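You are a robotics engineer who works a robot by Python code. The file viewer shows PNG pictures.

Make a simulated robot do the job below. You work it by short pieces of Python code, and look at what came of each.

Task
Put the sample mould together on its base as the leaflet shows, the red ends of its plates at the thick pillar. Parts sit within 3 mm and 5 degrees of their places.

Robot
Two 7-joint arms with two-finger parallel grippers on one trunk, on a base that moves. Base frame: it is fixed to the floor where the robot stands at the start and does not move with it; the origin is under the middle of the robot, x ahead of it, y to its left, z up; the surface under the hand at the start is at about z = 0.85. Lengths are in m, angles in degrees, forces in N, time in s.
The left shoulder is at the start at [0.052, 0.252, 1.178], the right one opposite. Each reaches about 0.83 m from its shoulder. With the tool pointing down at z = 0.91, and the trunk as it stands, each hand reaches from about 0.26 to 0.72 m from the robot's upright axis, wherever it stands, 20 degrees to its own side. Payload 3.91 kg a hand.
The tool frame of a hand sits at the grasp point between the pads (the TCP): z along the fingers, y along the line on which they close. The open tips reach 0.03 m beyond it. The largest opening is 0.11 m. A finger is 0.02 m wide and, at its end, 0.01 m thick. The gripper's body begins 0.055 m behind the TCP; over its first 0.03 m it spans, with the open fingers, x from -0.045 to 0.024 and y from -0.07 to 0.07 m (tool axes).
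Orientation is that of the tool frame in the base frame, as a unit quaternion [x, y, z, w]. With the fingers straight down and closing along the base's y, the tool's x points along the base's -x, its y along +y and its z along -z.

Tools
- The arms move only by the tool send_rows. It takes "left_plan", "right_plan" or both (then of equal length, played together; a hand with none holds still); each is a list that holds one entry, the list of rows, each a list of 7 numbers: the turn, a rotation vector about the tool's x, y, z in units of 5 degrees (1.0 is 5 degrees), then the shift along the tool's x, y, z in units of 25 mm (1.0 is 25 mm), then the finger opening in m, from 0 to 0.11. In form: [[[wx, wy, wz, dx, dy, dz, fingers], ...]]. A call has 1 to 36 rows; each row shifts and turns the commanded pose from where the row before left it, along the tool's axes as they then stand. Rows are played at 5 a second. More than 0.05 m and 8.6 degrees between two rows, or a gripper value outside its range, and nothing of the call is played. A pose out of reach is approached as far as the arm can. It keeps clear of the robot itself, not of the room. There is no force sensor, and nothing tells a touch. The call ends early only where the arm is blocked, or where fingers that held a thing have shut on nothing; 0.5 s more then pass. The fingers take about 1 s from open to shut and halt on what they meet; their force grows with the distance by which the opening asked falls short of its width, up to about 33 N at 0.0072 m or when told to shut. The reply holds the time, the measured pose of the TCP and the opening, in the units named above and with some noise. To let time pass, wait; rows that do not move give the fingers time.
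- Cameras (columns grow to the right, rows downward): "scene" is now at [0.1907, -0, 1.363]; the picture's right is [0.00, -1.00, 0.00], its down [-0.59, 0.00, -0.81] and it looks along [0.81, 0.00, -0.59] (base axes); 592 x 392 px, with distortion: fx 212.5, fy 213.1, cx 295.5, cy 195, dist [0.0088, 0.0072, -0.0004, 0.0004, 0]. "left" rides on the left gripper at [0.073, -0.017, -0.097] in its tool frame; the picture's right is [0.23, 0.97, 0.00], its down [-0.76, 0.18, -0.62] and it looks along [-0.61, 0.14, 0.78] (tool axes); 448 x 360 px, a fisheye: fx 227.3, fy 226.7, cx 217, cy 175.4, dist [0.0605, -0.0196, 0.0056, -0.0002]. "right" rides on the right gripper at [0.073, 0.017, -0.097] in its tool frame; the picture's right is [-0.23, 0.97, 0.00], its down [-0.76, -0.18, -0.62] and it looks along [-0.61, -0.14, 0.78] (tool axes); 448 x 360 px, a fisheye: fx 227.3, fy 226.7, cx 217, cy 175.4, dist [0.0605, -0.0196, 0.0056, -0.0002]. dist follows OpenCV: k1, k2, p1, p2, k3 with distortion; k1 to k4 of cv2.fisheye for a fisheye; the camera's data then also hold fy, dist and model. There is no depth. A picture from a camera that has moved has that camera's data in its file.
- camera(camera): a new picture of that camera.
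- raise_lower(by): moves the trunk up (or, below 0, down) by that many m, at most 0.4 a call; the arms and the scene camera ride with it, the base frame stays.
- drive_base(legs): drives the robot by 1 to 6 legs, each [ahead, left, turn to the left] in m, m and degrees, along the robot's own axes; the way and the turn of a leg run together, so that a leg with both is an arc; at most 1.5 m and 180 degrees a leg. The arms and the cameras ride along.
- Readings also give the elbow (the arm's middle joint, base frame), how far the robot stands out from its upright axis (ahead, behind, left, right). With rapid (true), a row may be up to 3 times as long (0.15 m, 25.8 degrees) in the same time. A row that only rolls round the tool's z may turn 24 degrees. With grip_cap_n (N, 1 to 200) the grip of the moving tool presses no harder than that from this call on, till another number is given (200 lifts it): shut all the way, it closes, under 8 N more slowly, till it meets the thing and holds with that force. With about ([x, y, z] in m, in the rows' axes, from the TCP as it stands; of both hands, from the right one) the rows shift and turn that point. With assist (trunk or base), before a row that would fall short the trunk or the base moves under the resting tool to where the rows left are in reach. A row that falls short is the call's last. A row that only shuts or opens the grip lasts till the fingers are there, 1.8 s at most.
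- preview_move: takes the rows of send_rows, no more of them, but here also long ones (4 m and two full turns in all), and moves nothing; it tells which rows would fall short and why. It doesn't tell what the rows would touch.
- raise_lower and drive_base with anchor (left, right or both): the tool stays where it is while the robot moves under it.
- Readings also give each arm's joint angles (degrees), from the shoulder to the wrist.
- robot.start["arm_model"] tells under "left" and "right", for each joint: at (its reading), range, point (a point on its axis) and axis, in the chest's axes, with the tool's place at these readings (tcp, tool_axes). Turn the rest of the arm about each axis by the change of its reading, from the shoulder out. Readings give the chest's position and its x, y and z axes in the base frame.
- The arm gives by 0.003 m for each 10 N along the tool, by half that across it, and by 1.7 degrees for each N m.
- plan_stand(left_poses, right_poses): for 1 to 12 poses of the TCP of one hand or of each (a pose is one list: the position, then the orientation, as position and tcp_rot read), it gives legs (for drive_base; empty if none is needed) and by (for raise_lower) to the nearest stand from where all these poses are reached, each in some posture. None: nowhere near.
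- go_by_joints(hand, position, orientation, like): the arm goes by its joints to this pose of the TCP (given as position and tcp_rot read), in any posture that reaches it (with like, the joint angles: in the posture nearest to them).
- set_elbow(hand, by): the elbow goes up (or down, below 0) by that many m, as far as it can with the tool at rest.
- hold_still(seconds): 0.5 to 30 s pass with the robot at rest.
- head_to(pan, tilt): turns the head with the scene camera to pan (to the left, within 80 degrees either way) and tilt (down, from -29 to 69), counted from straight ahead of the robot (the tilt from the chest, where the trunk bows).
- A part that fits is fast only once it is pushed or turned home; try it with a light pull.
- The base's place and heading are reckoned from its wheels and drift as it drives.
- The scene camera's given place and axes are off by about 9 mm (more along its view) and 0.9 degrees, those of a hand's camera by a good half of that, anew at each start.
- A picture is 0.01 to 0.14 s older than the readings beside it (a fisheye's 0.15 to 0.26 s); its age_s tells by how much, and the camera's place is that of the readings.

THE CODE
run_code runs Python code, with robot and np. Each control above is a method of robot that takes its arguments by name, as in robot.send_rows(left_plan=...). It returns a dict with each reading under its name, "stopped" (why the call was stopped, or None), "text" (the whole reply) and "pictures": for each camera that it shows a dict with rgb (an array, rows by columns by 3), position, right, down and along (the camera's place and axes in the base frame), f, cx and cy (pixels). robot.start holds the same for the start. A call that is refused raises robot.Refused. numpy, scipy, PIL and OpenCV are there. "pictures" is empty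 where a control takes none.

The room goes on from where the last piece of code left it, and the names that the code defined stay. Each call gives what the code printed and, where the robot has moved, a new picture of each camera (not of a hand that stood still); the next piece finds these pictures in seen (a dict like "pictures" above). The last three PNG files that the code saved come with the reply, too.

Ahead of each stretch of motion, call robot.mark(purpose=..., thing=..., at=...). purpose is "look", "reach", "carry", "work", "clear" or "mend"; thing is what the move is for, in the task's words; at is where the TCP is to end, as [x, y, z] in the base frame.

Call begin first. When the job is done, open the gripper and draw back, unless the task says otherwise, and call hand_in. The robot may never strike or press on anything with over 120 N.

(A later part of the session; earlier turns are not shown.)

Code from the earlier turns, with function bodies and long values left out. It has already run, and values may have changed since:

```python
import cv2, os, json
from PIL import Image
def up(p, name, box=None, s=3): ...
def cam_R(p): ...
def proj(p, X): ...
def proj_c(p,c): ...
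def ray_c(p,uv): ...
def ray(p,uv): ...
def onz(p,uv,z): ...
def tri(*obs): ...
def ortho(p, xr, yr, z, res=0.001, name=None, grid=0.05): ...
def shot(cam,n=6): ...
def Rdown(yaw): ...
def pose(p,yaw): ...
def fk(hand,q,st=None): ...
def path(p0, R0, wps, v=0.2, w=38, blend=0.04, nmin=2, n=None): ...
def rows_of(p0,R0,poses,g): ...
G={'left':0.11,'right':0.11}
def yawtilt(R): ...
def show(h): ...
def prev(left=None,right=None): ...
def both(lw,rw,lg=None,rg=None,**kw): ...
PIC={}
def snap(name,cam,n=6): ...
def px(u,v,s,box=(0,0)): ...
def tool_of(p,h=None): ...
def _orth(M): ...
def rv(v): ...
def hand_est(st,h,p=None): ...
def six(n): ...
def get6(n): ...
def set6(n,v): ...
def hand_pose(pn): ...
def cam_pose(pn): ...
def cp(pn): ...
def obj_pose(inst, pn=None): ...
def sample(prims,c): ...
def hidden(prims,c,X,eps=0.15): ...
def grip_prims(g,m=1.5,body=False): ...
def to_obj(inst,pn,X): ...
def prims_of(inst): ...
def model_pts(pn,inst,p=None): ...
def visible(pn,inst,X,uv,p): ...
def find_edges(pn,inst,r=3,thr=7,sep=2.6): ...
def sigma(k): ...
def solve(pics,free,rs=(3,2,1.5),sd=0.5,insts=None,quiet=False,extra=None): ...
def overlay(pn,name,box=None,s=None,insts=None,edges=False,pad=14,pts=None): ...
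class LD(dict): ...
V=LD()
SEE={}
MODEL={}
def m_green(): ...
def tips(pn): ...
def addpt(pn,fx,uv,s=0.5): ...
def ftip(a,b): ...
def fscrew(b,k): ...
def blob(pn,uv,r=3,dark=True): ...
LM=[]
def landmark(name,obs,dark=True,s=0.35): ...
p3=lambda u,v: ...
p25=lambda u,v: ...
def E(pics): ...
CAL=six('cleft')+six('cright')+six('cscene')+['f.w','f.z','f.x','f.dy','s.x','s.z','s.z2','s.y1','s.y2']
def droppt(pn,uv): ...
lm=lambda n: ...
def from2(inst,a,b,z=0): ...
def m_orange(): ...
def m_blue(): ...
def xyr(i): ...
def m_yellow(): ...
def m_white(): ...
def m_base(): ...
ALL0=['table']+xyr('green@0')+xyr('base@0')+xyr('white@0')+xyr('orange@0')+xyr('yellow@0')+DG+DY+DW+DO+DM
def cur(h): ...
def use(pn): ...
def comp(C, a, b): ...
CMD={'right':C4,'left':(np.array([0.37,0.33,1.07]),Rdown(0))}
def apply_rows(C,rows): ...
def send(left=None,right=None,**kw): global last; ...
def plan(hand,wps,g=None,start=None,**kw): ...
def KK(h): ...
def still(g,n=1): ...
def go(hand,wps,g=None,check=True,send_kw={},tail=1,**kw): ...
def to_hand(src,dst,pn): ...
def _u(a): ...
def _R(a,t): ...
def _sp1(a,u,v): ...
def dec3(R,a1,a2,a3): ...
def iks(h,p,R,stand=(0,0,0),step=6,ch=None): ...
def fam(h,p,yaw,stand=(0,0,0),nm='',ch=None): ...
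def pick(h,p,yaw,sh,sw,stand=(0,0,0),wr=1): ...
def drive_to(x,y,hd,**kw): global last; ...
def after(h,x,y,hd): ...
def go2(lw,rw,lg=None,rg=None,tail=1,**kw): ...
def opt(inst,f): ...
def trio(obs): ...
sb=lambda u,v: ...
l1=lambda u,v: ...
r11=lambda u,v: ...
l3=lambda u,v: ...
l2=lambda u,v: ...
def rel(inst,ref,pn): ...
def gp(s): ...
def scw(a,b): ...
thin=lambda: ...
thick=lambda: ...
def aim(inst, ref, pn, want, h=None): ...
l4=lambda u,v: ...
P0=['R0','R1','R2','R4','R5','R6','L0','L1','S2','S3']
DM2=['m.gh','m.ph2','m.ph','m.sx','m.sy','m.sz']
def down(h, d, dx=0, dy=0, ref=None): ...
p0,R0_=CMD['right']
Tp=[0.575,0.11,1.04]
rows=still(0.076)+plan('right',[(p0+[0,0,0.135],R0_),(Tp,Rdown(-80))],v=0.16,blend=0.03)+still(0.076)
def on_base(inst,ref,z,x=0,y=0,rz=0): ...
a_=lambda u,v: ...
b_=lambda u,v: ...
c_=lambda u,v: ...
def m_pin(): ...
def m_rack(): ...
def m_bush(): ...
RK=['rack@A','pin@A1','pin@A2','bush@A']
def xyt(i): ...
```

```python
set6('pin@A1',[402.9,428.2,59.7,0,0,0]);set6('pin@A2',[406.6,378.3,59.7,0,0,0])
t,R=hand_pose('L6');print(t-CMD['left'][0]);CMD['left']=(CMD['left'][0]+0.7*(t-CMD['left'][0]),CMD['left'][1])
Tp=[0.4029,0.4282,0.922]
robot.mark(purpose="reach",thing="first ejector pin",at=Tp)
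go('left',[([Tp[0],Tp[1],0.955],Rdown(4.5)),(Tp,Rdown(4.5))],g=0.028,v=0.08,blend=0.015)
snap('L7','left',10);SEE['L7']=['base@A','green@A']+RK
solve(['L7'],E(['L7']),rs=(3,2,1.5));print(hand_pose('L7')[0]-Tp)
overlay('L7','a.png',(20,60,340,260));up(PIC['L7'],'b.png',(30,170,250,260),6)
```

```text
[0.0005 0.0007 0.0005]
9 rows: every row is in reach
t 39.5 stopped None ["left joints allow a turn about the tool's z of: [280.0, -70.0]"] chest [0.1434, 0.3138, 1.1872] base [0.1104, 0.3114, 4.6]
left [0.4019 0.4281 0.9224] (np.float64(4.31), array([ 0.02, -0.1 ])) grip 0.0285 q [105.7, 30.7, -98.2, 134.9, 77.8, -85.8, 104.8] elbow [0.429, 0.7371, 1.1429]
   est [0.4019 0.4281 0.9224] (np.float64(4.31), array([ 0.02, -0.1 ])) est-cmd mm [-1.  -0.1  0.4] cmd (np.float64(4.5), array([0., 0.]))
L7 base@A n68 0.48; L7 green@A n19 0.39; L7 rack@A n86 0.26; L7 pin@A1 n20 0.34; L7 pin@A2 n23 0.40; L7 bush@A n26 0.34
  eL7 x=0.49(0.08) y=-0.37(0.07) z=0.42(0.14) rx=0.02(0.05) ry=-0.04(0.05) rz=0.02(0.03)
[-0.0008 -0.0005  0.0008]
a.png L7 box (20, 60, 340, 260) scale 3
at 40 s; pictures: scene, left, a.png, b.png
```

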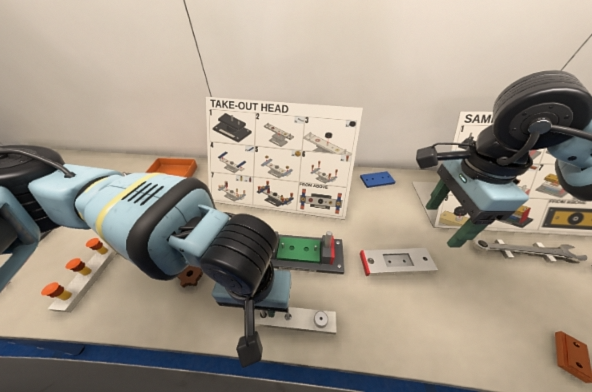

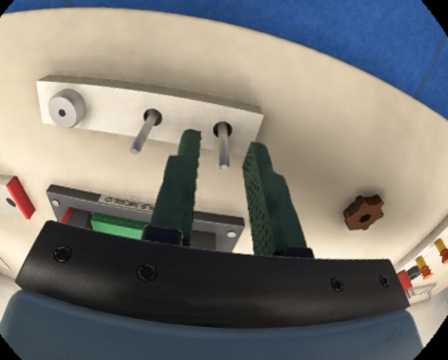

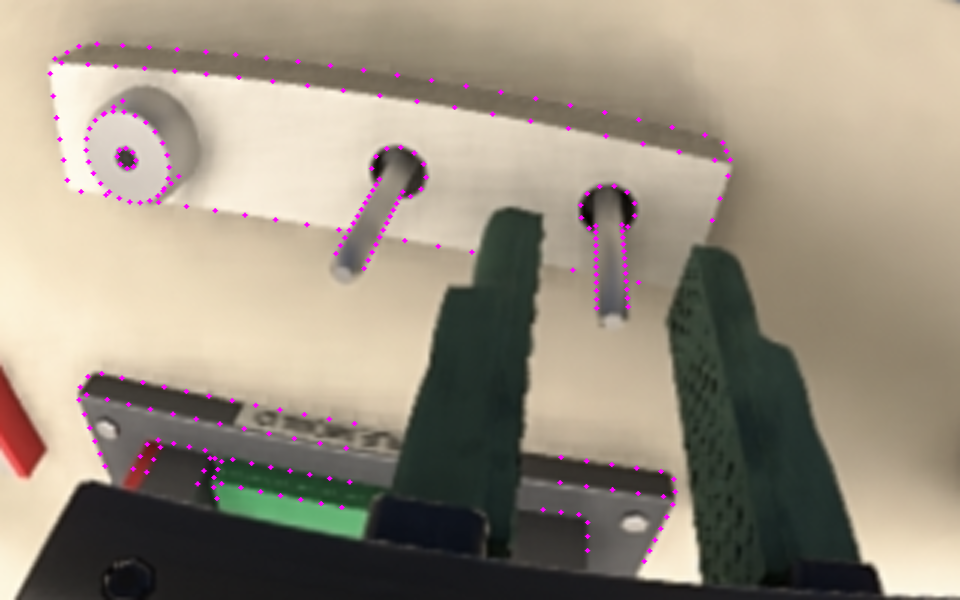

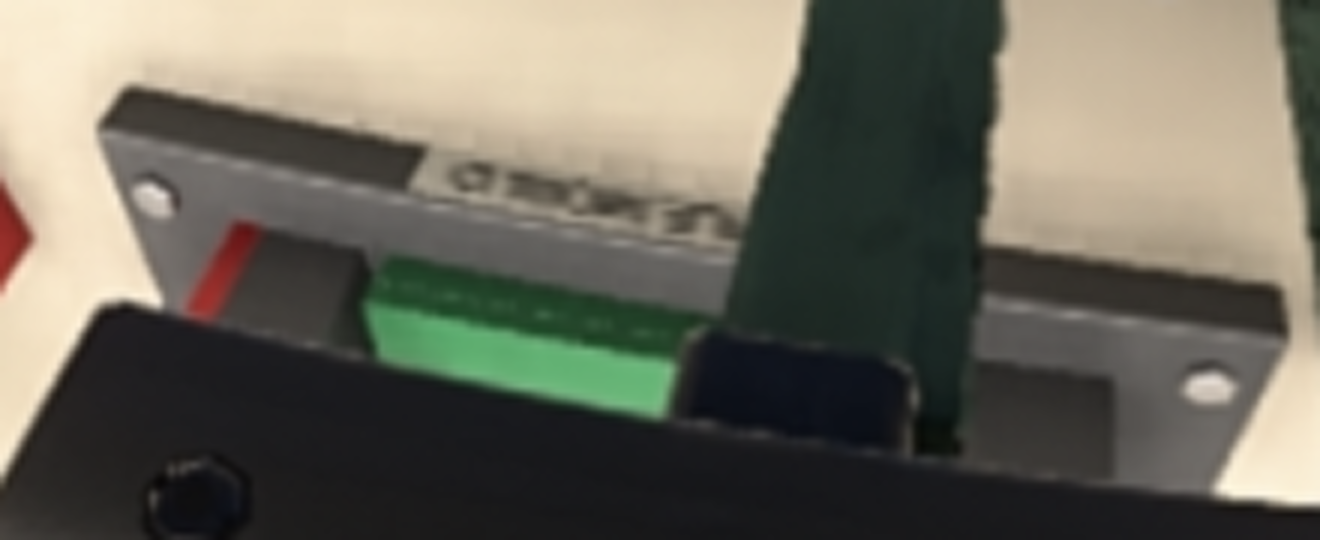

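```python
to_hand('pin@A1','pin#1','L7');print(get6('pin#1'))
p0,R0_=CMD['left'];Tp=p0+[0,0.0003,0.055]
robot.mark(purpose="carry",thing="first ejector pin",at=list(map(float,Tp)))
G['left']=0.0
rows=still(0.0)+plan('left',[(Tp,R0_)],v=0.06)+still(0.0)
if prev(left=rows)=='every row is in reach': send(left=rows)
snap('L8','left',10);SEE['L8']=['base@A','green@A','rack@A','pin@A2','bush@A']
solve(['L8'],E(['L8']),rs=(3,2,1.5));print(hand_pose('L8')[0]-Tp)
up(PIC['L8'],'a.png',(170,90,280,200),9)
```

```text
[  0.8209   0.4728 -12.8986   0.1011   0.0305  -4.3533]
10 rows: every row is in reach
t 42.1 stopped None ["left joints allow a turn about the tool's z of: [270.0, -60.0]"] chest [0.1434, 0.3138, 1.1872] base [0.1104, 0.3114, 4.6]
left [0.4019 0.4279 0.9774] (np.float64(4.27), array([-0.02, -0.15])) grip 0.0045 q [110.9, 31.0, -91.4, 136.3, 87.7, -89.2, 105.0] elbow [0.4294, 0.7385, 1.173]
   est [0.4019 0.4279 0.9774] (np.float64(4.27), array([-0.02, -0.15])) est-cmd mm [-1.  -0.6  0.4] cmd (np.float64(4.5), array([0., 0.]))
L8 base@A n78 0.45; L8 green@A n74 0.28; L8 rack@A n97 0.29; L8 pin@A2 n23 0.29; L8 bush@A n27 0.36
  eL8 x=0.39(0.12) y=0.21(0.13) z=-0.80(0.20) rx=0.05(0.06) ry=-0.01(0.05) rz=0.05(0.03)
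[-0.0004 -0.0003 -0.0001]
at 42 s; pictures: scene, left, a.png
```

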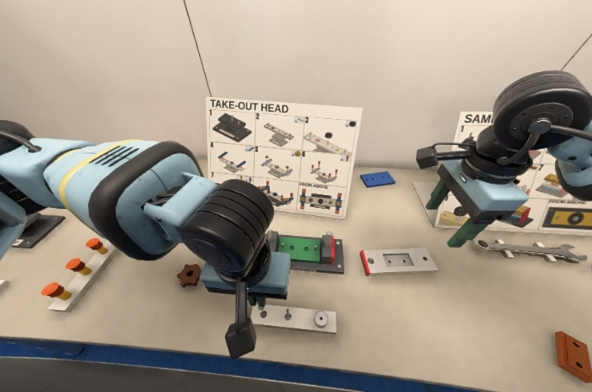

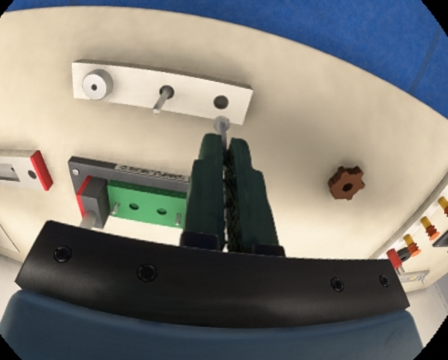

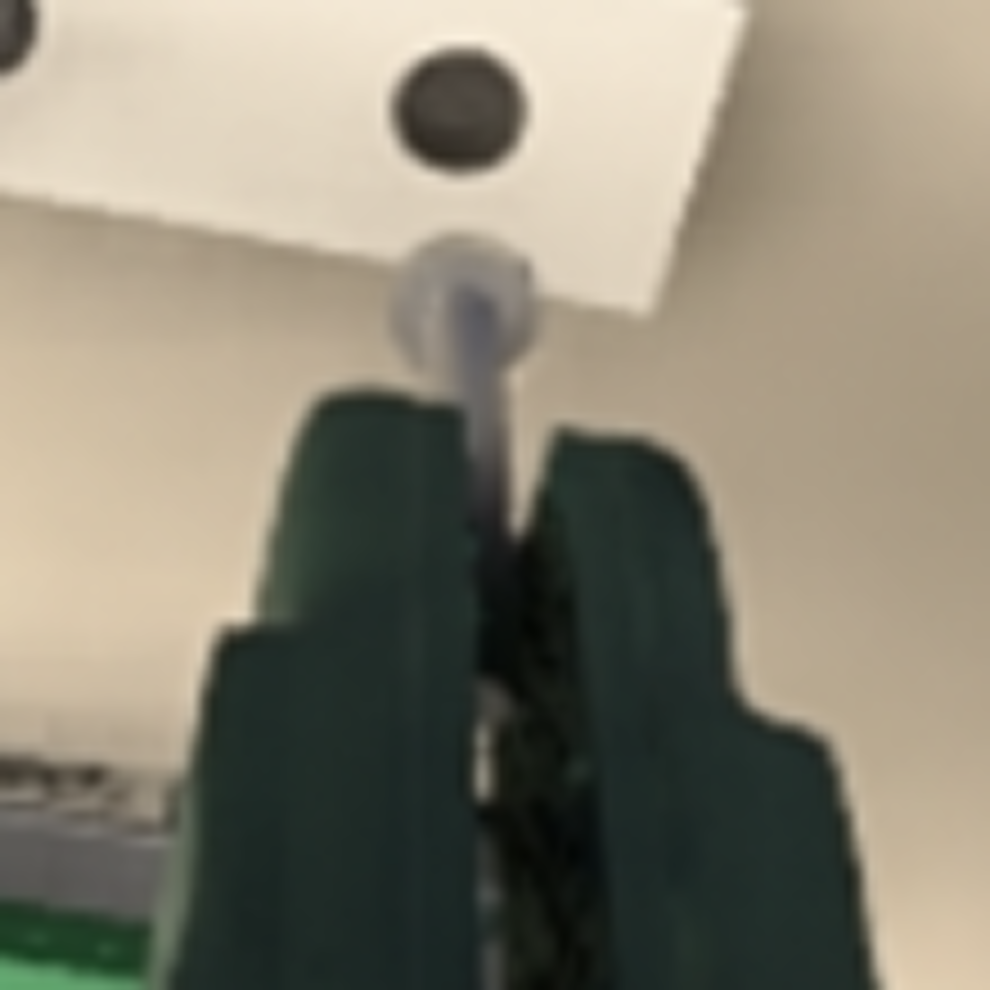

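```python
def m_pinh():
    L=V['n.L'];return [('cyl',0,0,V['n.r'],-L+V['n.hh'],-18,12),('ocyl',0,0,V['n.hr'],-L,-L+V['n.hh']),('circ',0,0,-L,V['n.hr'],28),('circ',0,0,-L+V['n.hh'],V['n.hr'],28)]
MODEL['pinh']=m_pinh
def tool_ray(pn,uv):
    p=cp(pn);t,R=hand_pose(pn);F=np.diag([-1.,1,-1]);return F@R.T@(p['position']-t)*1000,F@R.T@ray(p,uv)[0]
z9=lambda u,v:px(u,v,9,(170,90))
for nm,uv in (('top',z9(462,231)),('left',z9(391,308)),('right',z9(539,303)),('mid',z9(465,308))):
    o,d=tool_ray('L8',uv);print(nm,[(o+d*(z-o[2])/d[2]).round(2) for z in (-64,-67,-70)])
set6('pinh#1',[0.8,0,-12.9,0,0,0]);V['n.L']=55.;V['n.hr']=5.9
overlay('L8','a.png',(200,105,245,150),22,insts=['pinh#1'])
def enh(pn,name,box,s,lo=None,hi=None):
    im=PIC[pn]['rgb'][box[1]:box[3],box[0]:box[2]].astype(np.float32);lo=im.min() if lo is None else lo;hi=im.max() if hi is None else hi
    im=cv2.resize((im-lo)/(hi-lo)*255,None,fx=s,fy=s,interpolation=cv2.INTER_CUBIC);Image.fromarray(np.clip(im,0,255).astype(np.uint8)).save(name)
enh('L8','b.png',(205,88,240,140),20,30,210)
snap('S12','scene',10);up(PIC['S12'],'c.png',(235,280,300,335),16)
SEE['S12']=['base@A','green@A']
solve(['L6','L7','L8','S11'],E(['L6','L7','L8','S11'])+xyr('green@A')+['green@A.z'],rs=(2,1.5));print(rel('green@A','base@A','L8'))
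```

```text
top [array([ -6.9 ,  -2.08, -64.  ]), array([ -5.62,  -1.73, -67.  ]), array([ -4.33,  -1.37, -70.  ])]
left [array([  1.05,  -6.15, -64.  ]), array([  2.49,  -5.88, -67.  ]), array([  3.94,  -5.6 , -70.  ])]
right [array([ -2.04,   5.48, -64.  ]), array([ -0.66,   5.99, -67.  ]), array([  0.73,   6.5 , -70.  ])]
mid [array([ -0.26,  -0.28, -64.  ]), array([  1.16,   0.11, -67.  ]), array([  2.58,   0.51, -70.  ])]
a.png L8 box (200, 105, 245, 150) scale 22
L6 base@A n109 0.38; L6 green@A n29 0.30; L6 rack@A n94 0.24; L6 pin@A1 n21 0.39; L6 pin@A2 n23 0.35; L6 bush@A n25 0.39; L7 base@A n69 0.51; L7 green@A n19 0.26; L7 rack@A n86 0.25; L7 pin@A1 n20 0.31; L7 pin@A2 n23 0.40; L7 bush@A n26 0.34; L8 base@A n78 0.45; L8 green@A n76 0.30; L8 rack@A n97 0.28; L8 pin@A2 n23 0.30; L8 bush@A n27 0.36; S11 base@A n22 0.23; S11 green@A n26 0.14
  eL6 x=0.04(0.15) y=-0.51(0.14) z=-0.62(0.22) rx=-0.01(0.05) ry=0.01(0.06) rz=0.00(0.03)
  eL7 x=0.50(0.08) y=-0.37(0.07) z=0.41(0.14) rx=0.02(0.05) ry=-0.02(0.05) rz=0.02(0.04)
  eL8 x=0.48(0.12) y=0.19(0.13) z=-0.96(0.21) rx=0.03(0.06) ry=0.01(0.05) rz=0.04(0.03)
  eS11 x=-0.27(0.50) y=-0.09(0.46) z=-0.21(0.56) rx=-0.01(0.05) ry=0.04(0.05) rz=-0.00(0.06)
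  green@A x=556.28(0.47) y=379.95(0.15) rz=-85.61(0.22) z=13.49(0.41)
[-0.07 -0.54 13.49  0.    0.   -0.11]
at 42 s; pictures: a.png, b.png, c.png
```

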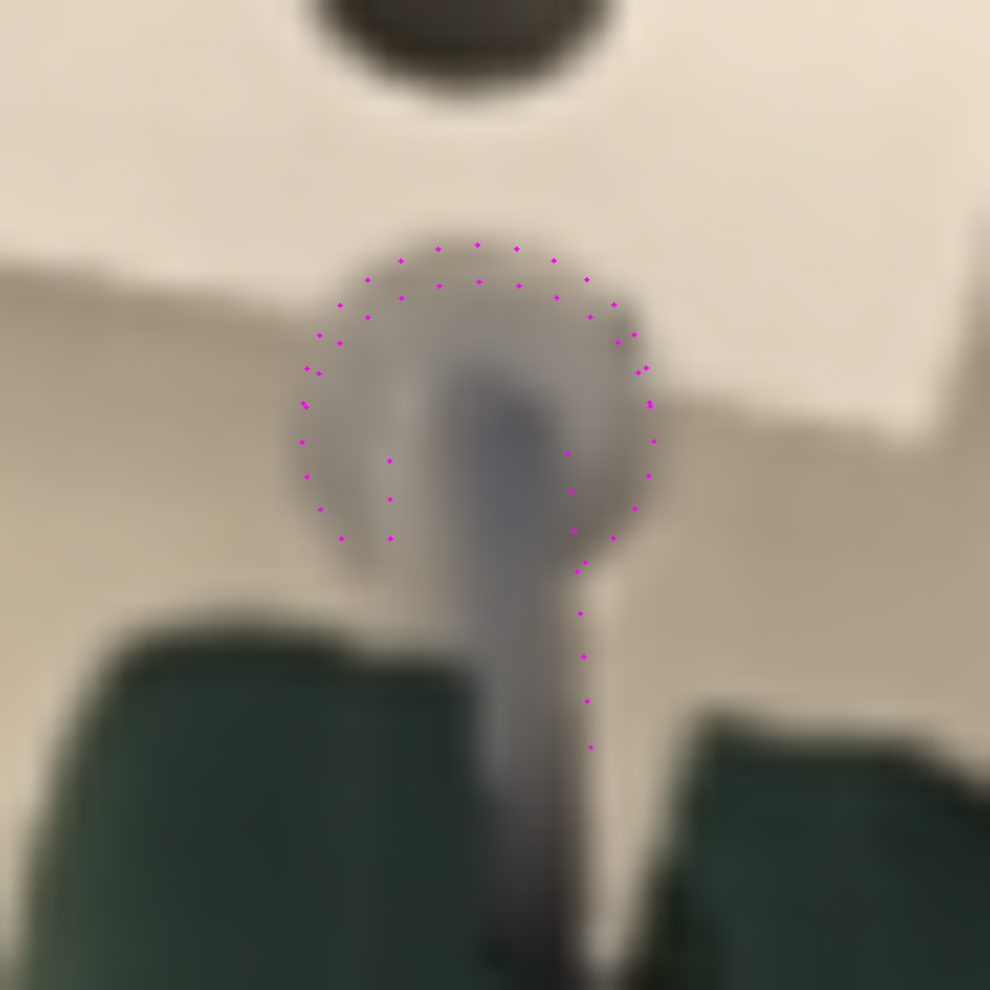

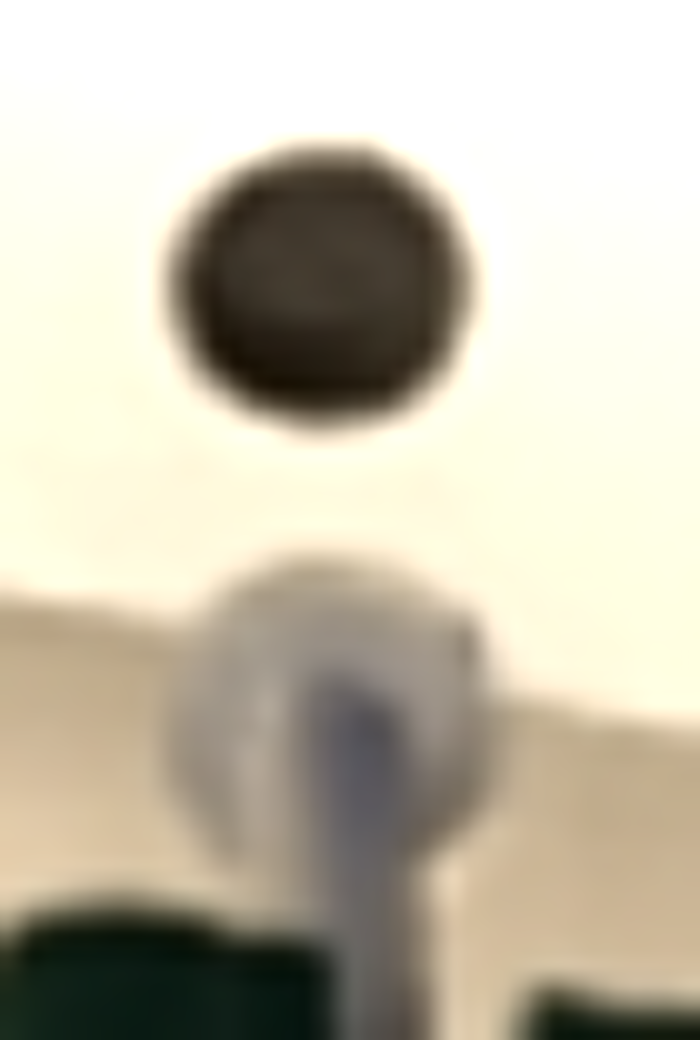

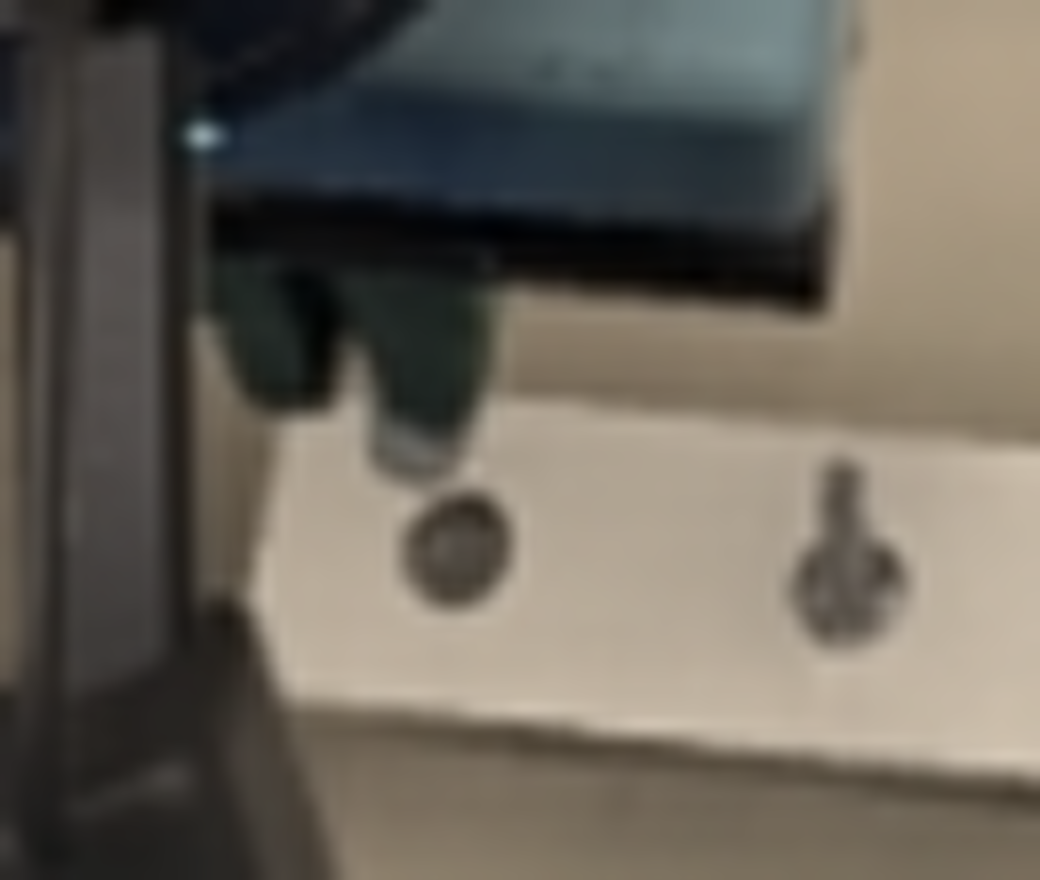

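```python
V['n.L']=56.;V['n.hh']=4.;V['n.hr']=6.;set6('pinh#1',[0.8,-0.1,-12.9,0,0,0])
def ptrel(inst,pt,ref,pn):
    t,R=obj_pose(inst,pn);return to_obj(ref,pn,t+R@np.array(pt,float)/1000)
def aimpt(inst,pt,ref,pn,want):
    h=PIC[pn]['cam'];d=obj_pose(ref,pn)[1]@(np.array(want,float)-ptrel(inst,pt,ref,pn))/1000;return (CMD[h][0]+d,CMD[h][1])
a=aimpt('pinh#1',[0,0,-56],'green@A','L8',[-18,0,V['g.H']+2.0])
robot.mark(purpose="carry",thing="first ejector pin",at=list(map(float,a[0])))
go('left',[(a[0]+[0,0,0.03],a[1]),a],v=0.12,blend=0.02,tail=2)
snap('L9','left',10);SEE['L9']=['base@A','green@A'];PIC['L9']['occ']=['pinh#1']
solve(['L9'],E(['L9']),rs=(3,2,1.5),quiet=True)
pl=['L6','L7','L8','L9','S11']
solve(pl,E(pl)+xyr('green@A')+['green@A.z'],rs=(2,1.5));print(rel('green@A','base@A','L8'),get6('eL9'))
print(ptrel('pinh#1',[0,0,-56],'green@A','L9'))
overlay('L9','a.png',(60,30,370,240),insts=SEE['L9']+['pinh#1']);up(PIC['L9'],'b.png',(150,90,270,160),10)
```

```text
13 rows: every row is in reach
t 44.8 stopped None ["left joints allow a turn about the tool's z of: [250.0, -90.0]"] chest [0.1433, 0.3138, 1.1876] base [0.1104, 0.3114, 4.6]
left [0.5543 0.3987 0.9461] (np.float64(4.27), array([ 0.01, -0.09])) grip 0.0045 q [108.5, 22.1, -93.0, 102.6, 85.7, -86.4, 80.4] elbow [0.4538, 0.6844, 1.1592]
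   est [0.5543 0.3987 0.9461] (np.float64(4.27), array([ 0.01, -0.09])) est-cmd mm [-0.1  0.3  0. ] cmd (np.float64(4.5), array([0., 0.]))
L6 base@A n109 0.38; L6 green@A n29 0.27; L6 rack@A n94 0.24; L6 pin@A1 n21 0.40; L6 pin@A2 n23 0.35; L6 bush@A n25 0.39; L7 base@A n68 0.49; L7 green@A n19 0.27; L7 rack@A n86 0.26; L7 pin@A1 n20 0.33; L7 pin@A2 n23 0.40; L7 bush@A n26 0.34; L8 base@A n77 0.46; L8 green@A n75 0.30; L8 rack@A n97 0.28; L8 pin@A2 n23 0.30; L8 bush@A n27 0.37; L9 base@A n126 0.57; L9 green@A n81 0.26; S11 base@A n22 0.21; S11 green@A n25 0.15
  green@A x=556.44(0.11) y=380.01(0.08) rz=-85.58(0.11) z=13.42(0.16)
[-0.12 -0.38 13.42  0.    0.   -0.08] [ 0.6154 -0.7913 -0.2317  0.0066 -0.0429  0.0254]
[-17.8371   0.4487  13.3949]
a.png L9 box (60, 30, 370, 240) scale 3
at 45 s; pictures: scene, left, a.png, b.png
```

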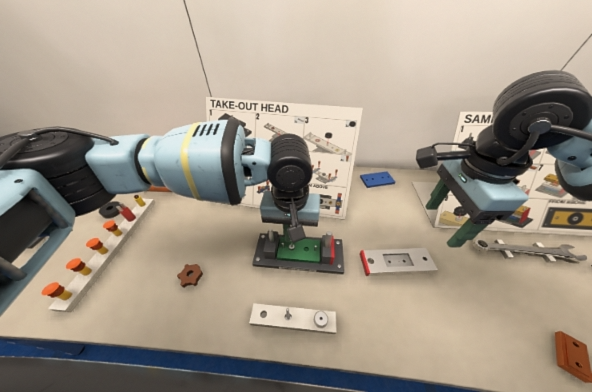

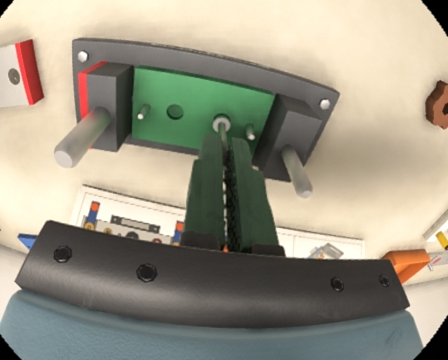

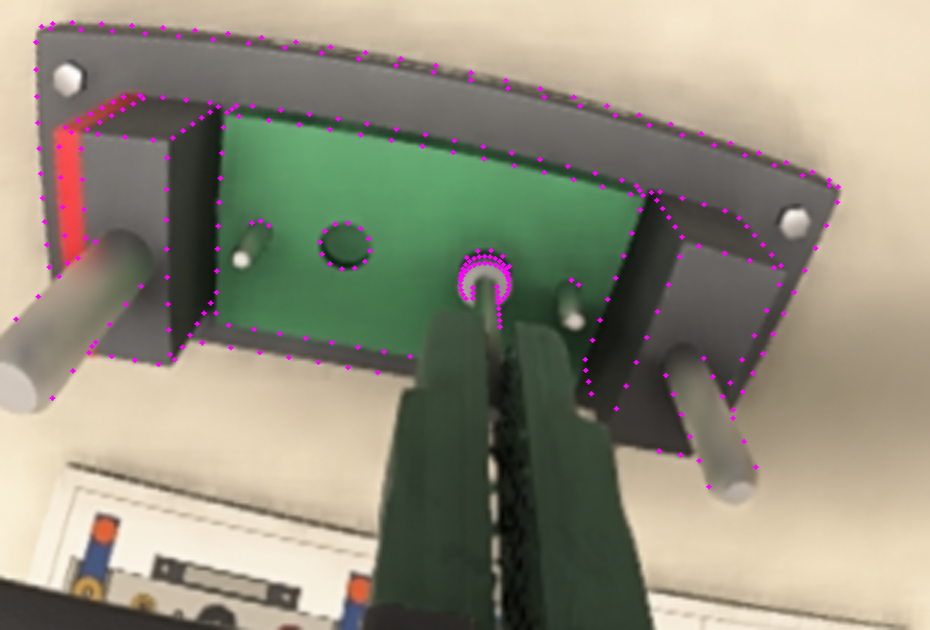

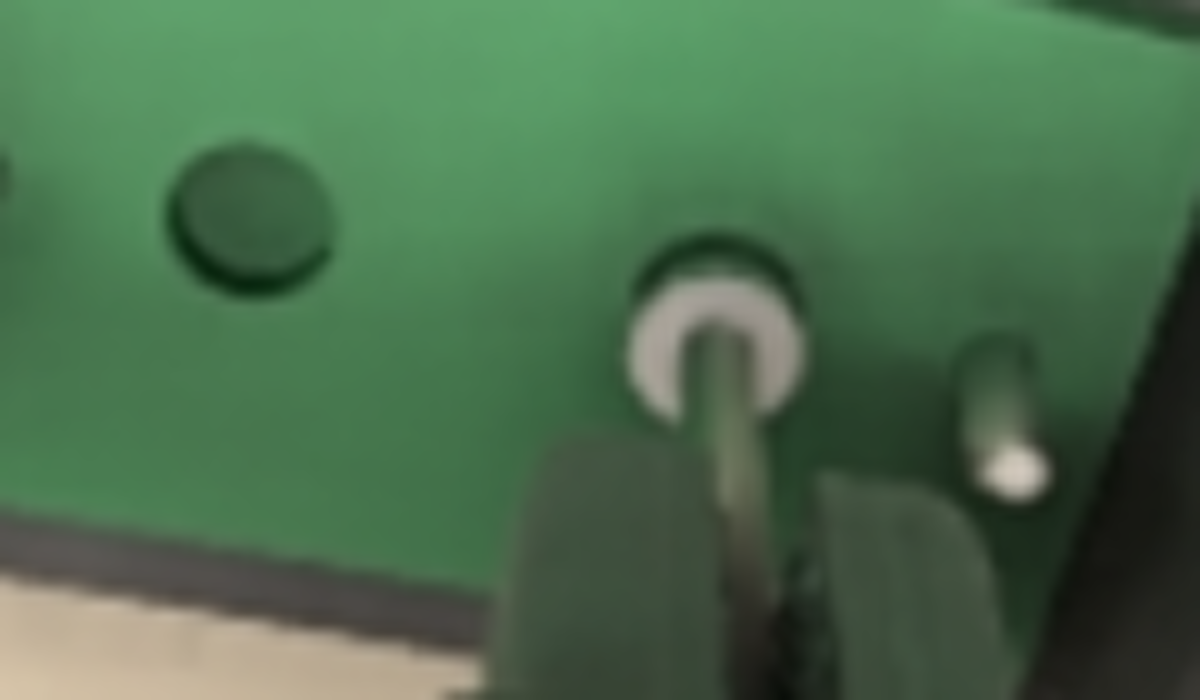

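```python
MODEL['head']=lambda:[('ocyl',0,0,V['n.r']+0.8,-V['n.L']+V['n.hh'],0),('circ',0,0,-V['n.L']+V['n.hh'],V['n.hr'],32)]
set6('head#1',get6('pinh#1'));SEE['L9']=['base@A','green@A','head#1'];PIC['L9']['occ']=[]
solve(['L9'],['head#1.x','head#1.y','n.hr'],insts=['head#1'],rs=(1.5,1))
SEE['L9']=['base@A','green@A'];PIC['L9']['occ']=['pinh#1'];set6('pinh#1',get6('head#1'))
l9=lambda u,v:px(u,v,3,(60,30))
for f,uv,r in ((scw(1,-1),l9(68,79),0),(scw(-1,-1),l9(793,223),0),(gp(1),l9(241,260),0),(gp(-1),px(1015,473,10,(150,90)),0),(thin,l9(737,491),0),(thick,l9(14,388),0)): addpt('L9',opt('base@A',f),uv,0.5)
pa=['S8','L2','R10','R11','R12','R13','R14','L4','L6','L7','L8','L9','S11']
DK=['k.L','k.W','k.H','k.a','k.b','k.r','u.r','bush@A.x','bush@A.y','bush@A.z','pin@A1.x','pin@A1.y','pin@A2.x','pin@A2.y']
FA=xyr('base@A')+xyr('white@A')+six('green#0')+six('green#1')+DM2+xyr('green@A')+['green@A.z']+xyr('rack@A')+DK
solve(P0+pa,CAL+LM+E(P0+pa)+ALL0+xyr('green@1')+FA,rs=(2,1.5))
print(rel('green@A','base@A','L8'),rel('green#1','base@A','R14'),ptrel('pinh#1',[0,0,-56],'green@A','L9'))
for n in pa: print(n,get6('e'+n).round(2))
overlay('L9','a.png',(150,90,270,160),10,insts=['green@A','head#1']);overlay('L9','b.png',(40,30,350,210),4);
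```

```text
L9 head#1 n24 0.15
  head#1 x=1.13(0.16) y=-0.07(0.11)
  n hr=6.39(0.09)
R0 green@0 n8 0.41; R0 base@0 n47 0.22; R0 white@0 n88 0.21; R0 orange@0 n31 0.36; R0 yellow@0 n71 0.28; R1 green@0 n62 0.34; R1 yellow@0 n43 0.23; R2 green@0 n94 0.18; R2 yellow@0 n74 0.16; R2 pt n2 1.93; R4 green@1 n51 0.21; R4 yellow@0 n53 0.14; R5 green@1 n93 0.13; R5 yellow@0 n67 0.20; R6 green@1 n94 0.19; R6 yellow@0 n52 0.29; L0 base@0 n42 0.32; L0 orange@0 n35 0.40; L1 base@0 n152 0.30; S2 green@0 n40 0.33; S2 base@0 n111 0.24; S2 white@0 n77 0.23; S2 orange@0 n50 0.33; S2 yellow@0 n71 0.19; S3 green@0 n38 0.35; S3 base@0 n111 0.31; S3 white@0 n76 0.16; S3 orange@0 n50 0.31; S3 yellow@0 n69 0.23; S8 base@A n53 0.19; S8 white@A n83 0.23; S8 green#0 n64 0.20; L2 base@A n111 0.28; R10 white@A n58 0.14; R10 green#0 n88 0.24; R11 base@A n58 0.31; R11 green#0 n89 0.18; R11 rack@A n84 0.18; R11 pin@A1 n22 0.33; R11 pin@A2 n19 0.33; R11 bush@A n24 0.40; R12 base@A n67 0.47; R12 green#0 n76 0.22; R12 rack@A n83 0.15; R12 pin@A1 n24 0.51; R12 pin@A2 n24 0.26; R12 bush@A n27 0.33; R13 base@A n57 0.34; R13 green#1 n74 0.26; R13 rack@A n83 0.13; R13 pin@A1 n17 0.44; R13 pin@A2 n24 0.23; R13 bush@A n23 0.17; R14 base@A n53 0.34; R14 green#1 n46 0.16; R14 rack@A n73 0.13; R14 pin@A1 n5 0.37; R14 pin@A2 n24 0.27; R14 bush@A n24 0.18; L4 base@A n110 0.38; L4 green#0 n30 0.29; L6 base@A n109 0.38; L6 green@A n31 0.26; L6 rack@A n94 0.22; L6 pin@A1 n22 0.46; L6 pin@A2 n23 0.45; L6 bush@A n25 0.37; L7 base@A n68 0.45; L7 green@A n19 0.24; L7 rack@A n86 0.20; L7 pin@A1 n18 0.30; L7 pin@A2 n24 0.42; L7 bush@A n26 0.33; L8 base@A n77 0.43; L8 green@A n75 0.28; L8 rack@A n97 0.22; L8 pin@A2 n23 0.29; L8 bush@A n27 0.33; L9 base@A n123 0.45; L9 green@A n79 0.25; L9 pt n2 1.73; S11 base@A n22 0.21; S11 green@A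 n25 0.15
  cleft x=-1.24(0.30) y=-3.31(0.22) z=9.74(0.54) rx=-0.37(0.04) ry=-0.46(0.05) rz=0.41(0.06)
  cright x=4.87(0.29) y=-0.32(0.18) z=1.29(0.55) rx=0.22(0.04) ry=0.70(0.04) rz=-0.23(0.06)
  cscene x=-8.03(0.71) y=10.23(0.76) z=1.91(0.66) rx=-0.44(0.07) ry=-0.15(0.07) rz=-0.08(0.06)
  f w=9.65(0.14) z=29.66(0.20) x=-0.08(0.28) dy=0.80(0.23)
  s x=22.59(0.59) z=-64.32(0.57) z2=-64.37(0.57) y1=46.39(0.47) y2=25.46(0.27)
   table=850.23(0.59)
  green@0 x=549.89(0.32) y=-530.48(0.39) rz=-86.43(0.12)
  base@0 x=557.36(0.66) y=376.98(0.58) rz=-85.76(0.10)
  white@0 x=570.80(0.57) y=138.18(0.50) rz=102.33(0.17)
  orange@0 x=441.67(0.46) y=-134.77(0.38) rz=-28.88(0.42)
  yellow@0 x=768.70(0.42) y=-548.33(0.49) rz=168.71(0.09)
  g L=102.06(0.16) W=58.12(0.10) H=11.23(0.14) a=40.01(0.08) b=17.98(0.04) ra=3.14(0.03) rb=6.38(0.03)
  y L=164.12(0.35) W=57.82(0.15) H=23.37(0.14) r1=7.60(0.08) r2=4.82(0.16) r0=6.00(0.11) red=6.09(0.15)
  p a=66.02(0.09)
  w L=164.15(0.50) W=58.20(0.27) H=17.31(0.31) pl=65.23(0.36) pw=32.81(0.38)
  o L=62.25(0.65) W=31.82(0.36) H=15.08(0.77)
  m L=218.95(0.28) W=89.60(0.14) H=11.87(0.12) r0=55.50(0.08) r1=81.58(0.10) rw=57.14(0.11) rh=47.94(0.14) p1=7.46(0.08) p2=5.02(0.04) red=5.27(0.14) gh=40.60(0.34) ph2=93.95(0.33) ph=99.02(0.33) sx=98.02(0.18) sy=32.05(0.15) sz=14.84(0.28)
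  green@1 x=612.03(0.32) y=-513.46(0.39) rz=-85.69(0.09)
  base@A x=556.65(0.27) y=380.16(0.27) rz=-85.51(0.07)
  white@A x=571.56(0.47) y=142.03(0.50) rz=102.54(0.15)
  green#0 x=0.32(0.28) y=-0.04(0.14) z=-31.99(0.58) rx=-0.07(0.25) ry=-0.00(0.12) rz=0.25(0.08)
  green#1 x=0.12(0.30) y=-0.00(0.16) z=-31.52(0.61) rx=-0.33(0.38) ry=-0.13(0.18) rz=0.33(0.11)
  green@A x=556.30(0.30) y=380.22(0.28) rz=-85.59(0.13) z=13.52(0.22)
  rack@A x=407.13(0.28) y=368.61(0.27) rz=-85.48(0.07)
  k L=170.03(0.26) W=36.24(0.09) H=16.22(0.10) a=-59.90(0.13) b=-9.96(0.11) r=6.63(0.05)
  u r=11.93(0.07)
  bush@A x=411.42(0.29) y=313.82(0.29) z=16.26(0.14)
  pin@A1 x=401.79(0.79) y=428.22(0.32)
  pin@A2 x=406.30(0.31) y=378.55(0.25)
[-0.08 -0.35 13.52  0.    0.   -0.08] [-0.34 -0.19 14.3  -0.1   0.08  0.04] [-17.9196   0.7246  13.4579]
S8 [-0.06 -0.04 -0.02 -0.01  0.02  0.  ]
L2 [-0.13  0.25  0.46 -0.   -0.02 -0.  ]
R10 [-0.14 -0.    0.01 -0.01 -0.02  0.  ]
R11 [-0.19  0.39 -0.5   0.   -0.04  0.02]
R12 [ 0.06  0.03  1.2  -0.    0.11 -0.04]
R13 [-0.25  0.43  0.39  0.02  0.07  0.03]
R14 [ 0.32 -0.41 -1.25 -0.   -0.05 -0.04]
L4 [-0.13 -0.17 -0.35 -0.02  0.03  0.  ]
L6 [-0.2  -0.29 -0.35 -0.01  0.02 -0.02]
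L7 [ 0.26 -0.02  0.69 -0.02  0.02  0.  ]
L8 [ 0.21  0.46 -0.72  0.02  0.02  0.03]
L9 [ 0.41 -0.57 -0.05  0.03 -0.05  0.01]
S11 [-0.16 -0.07 -0.14 -0.01  0.03 -0.  ]
a.png L9 box (150, 90, 270, 160) scale 10
b.png L9 box (40, 30, 350, 210) scale 4
at 45 s; pictures: a.png, b.png
```

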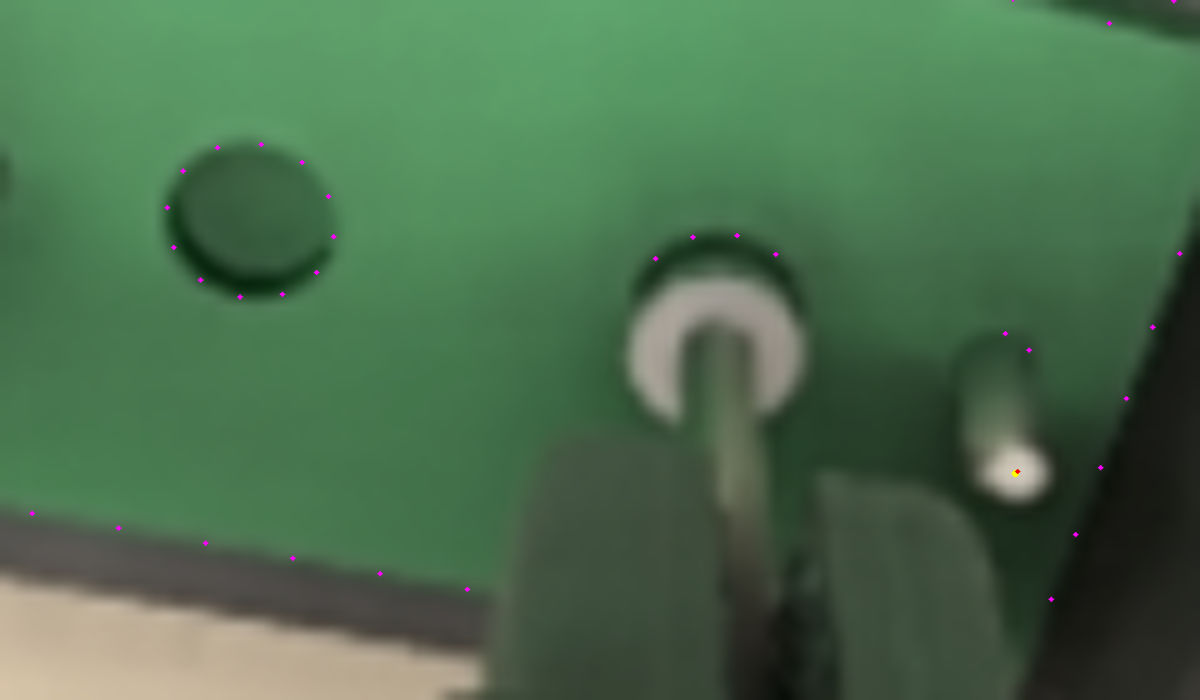

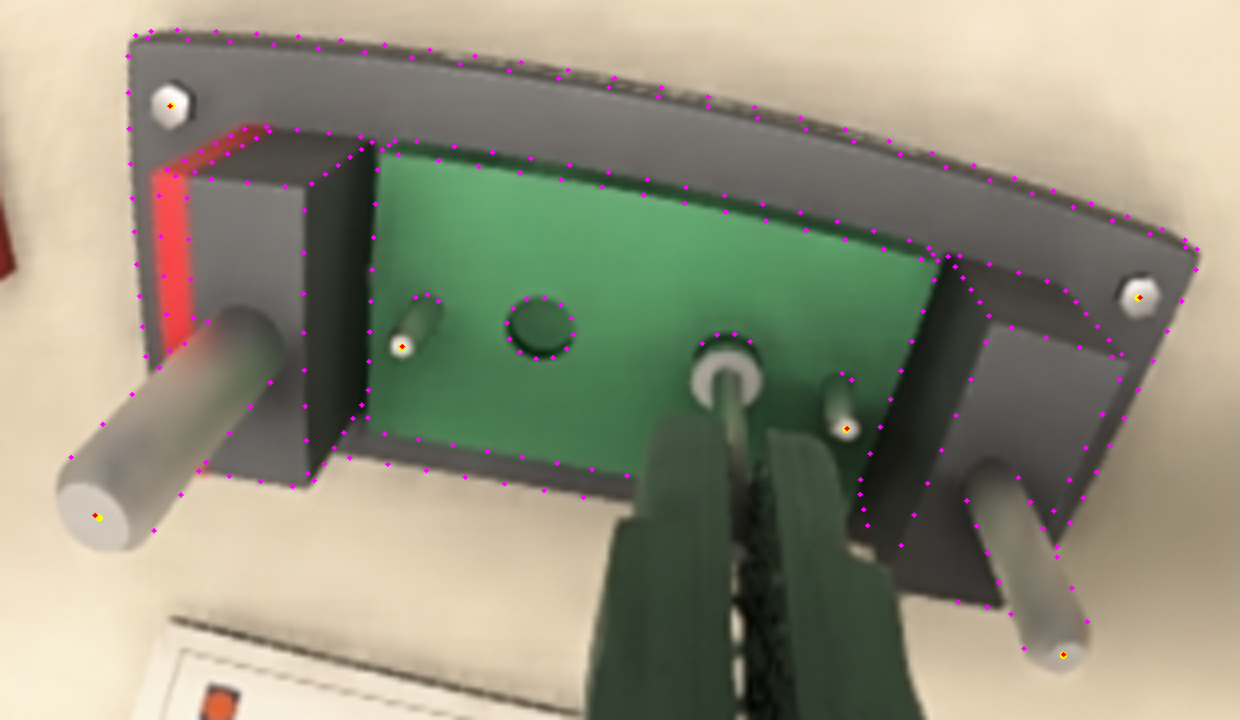

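```python
MODEL['head']=lambda:[('ocyl',0,0,V['n.r']+0.8,-V['n.L']+V['n.hh'],0),('circ',0,0,-V['n.L']+V['n.hh'],V['n.hra'],32)]
V['n.hra']=6.35;V['n.hr']=6.0
a0=down('left',1.0,-0.05,-0.6,'green@A');a=down('left',6.2,-0.05,-0.6,'green@A')
robot.mark(purpose="carry",thing="first ejector pin",at=list(map(float,a[0])))
go('left',[a0,a],v=0.012,tail=2)
snap('L10','left',10);SEE['L10']=['base@A','green@A','head#1']
solve(['L10'],E(['L10'])+['head#1.x','head#1.y'],rs=(3,2,1.5))
print(ptrel('head#1',[0,0,-56],'green@A','L10'),hand_pose('L10')[0]-hand_pose('L9')[0])
up(PIC['L10'],'a.png',(150,90,270,160),10);
```

```text
8 rows: every row is in reach
t 46.5 stopped None ["left joints allow a turn about the tool's z of: [250.0, -90.0]"] chest [0.1433, 0.3138, 1.1876] base [0.1104, 0.3114, 4.6]
left [0.5532 0.3992 0.9404] (np.float64(4.29), array([ 0.04, -0.14])) grip 0.0045 q [107.9, 22.1, -93.3, 102.6, 85.0, -85.9, 80.5] elbow [0.453, 0.6888, 1.1552]
   est [0.5532 0.3992 0.9404] (np.float64(4.29), array([ 0.04, -0.14])) est-cmd mm [-0.6  0.9  0.4] cmd (np.float64(4.5), array([0., 0.]))
L10 base@A n140 0.47; L10 green@A n82 0.24
  eL10 x=0.47(0.07) y=-0.49(0.08) z=-0.97(0.10) rx=-0.00(0.05) ry=-0.06(0.06) rz=0.01(0.04)
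  head#1 x=1.13(30.00) y=-0.07(30.00)
[-18.0597   0.0622   6.7673] [-0.0007  0.0002 -0.0067]
at 47 s; pictures: scene, left, a.png
```

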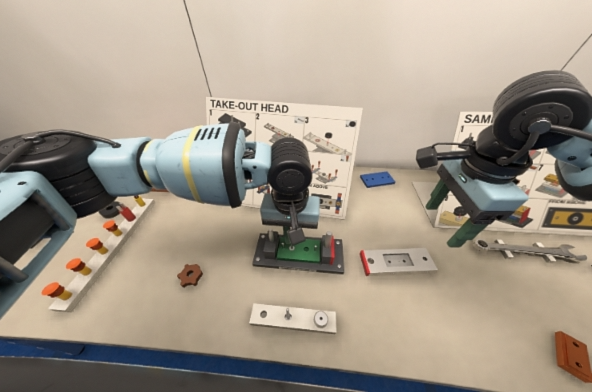

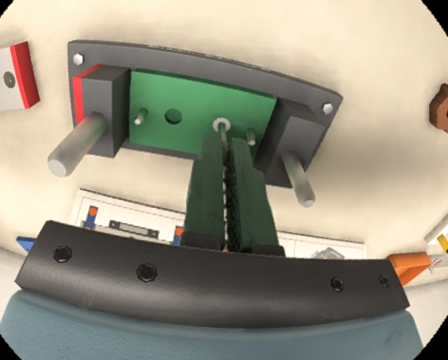

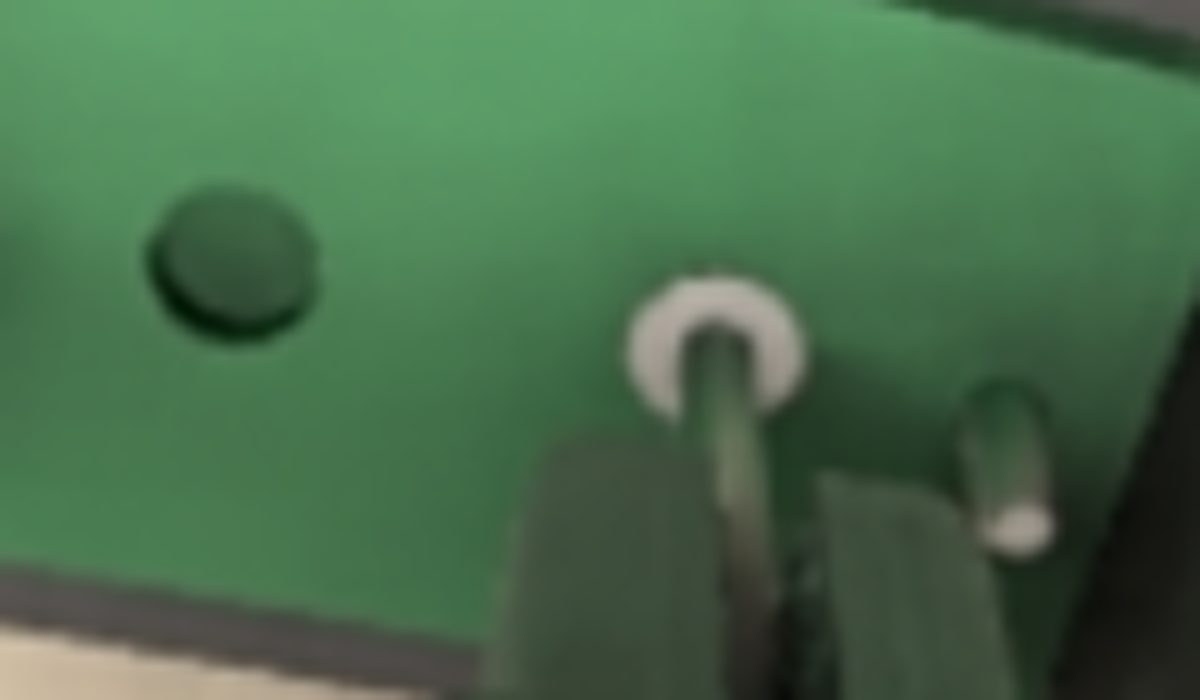

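```python
p0,R0_=CMD['left']
robot.mark(purpose="clear",thing="first ejector pin",at=list(map(float,p0+[0,0,0.04])))
send(left=still(0.024))
Tp=[0.4066,0.3786,0.922]
robot.mark(purpose="reach",thing="second ejector pin",at=Tp)
go('left',[(p0+[0,0,0.045],R0_),([Tp[0],Tp[1],0.975],R0_),([Tp[0],Tp[1],0.947],R0_)],v=0.13,blend=0.02)
snap('L11','left',10);set6('pinh@A1',[*(obj_pose('green@A')[0][:2]*1000+obj_pose('green@A')[1][:2,0]*-18),76.4,0,0,0])
SEE['L11']=['base@A','green@A','rack@A','pin@A2','bush@A']
solve(['L11'],E(['L11']),rs=(3,2,1.5));print(hand_pose('L11')[0]-CMD['left'][0])
overlay('L11','a.png',(60,50,340,260));
```

```text
t 47.1 stopped None ["left joints allow a turn about the tool's z of: [250.0, -90.0]"] chest [0.1433, 0.3138, 1.1876] base [0.1104, 0.3114, 4.6]
left [0.5532 0.3992 0.9404] (np.float64(4.29), array([ 0.04, -0.14])) grip 0.0237 q [107.9, 22.1, -93.3, 102.6, 85.0, -85.9, 80.5] elbow [0.453, 0.6888, 1.1552]
   est [0.5532 0.3992 0.9404] (np.float64(4.29), array([ 0.04, -0.14])) est-cmd mm [-0.6  0.9  0.4] cmd (np.float64(4.5), array([0., 0.]))
13 rows: every row is in reach
t 49.9 stopped None ["left joints allow a turn about the tool's z of: [280.0, -60.0]"] chest [0.1435, 0.3137, 1.187] base [0.1104, 0.3114, 4.6]
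left [0.4067 0.3787 0.947 ] (np.float64(4.27), array([ 0.02, -0.09])) grip 0.0237 q [108.3, 21.0, -95.0, 129.7, 83.0, -87.4, 108.7] elbow [0.4534, 0.6837, 1.156]
   est [0.4067 0.3787 0.947 ] (np.float64(4.27), array([ 0.02, -0.09])) est-cmd mm [0.1 0.1 0. ] cmd (np.float64(4.5), array([0., 0.]))
L11 base@A n69 0.43; L11 green@A n26 0.28; L11 rack@A n93 0.25; L11 pin@A2 n21 0.40; L11 bush@A n25 0.42
  eL11 x=0.31(0.09) y=-0.01(0.10) z=1.30(0.15) rx=-0.05(0.05) ry=-0.01(0.05) rz=-0.01(0.03)
[0.0007 0.0002 0.0012]
a.png L11 box (60, 50, 340, 260) scale 4
at 50 s; pictures: scene, left, a.png
```

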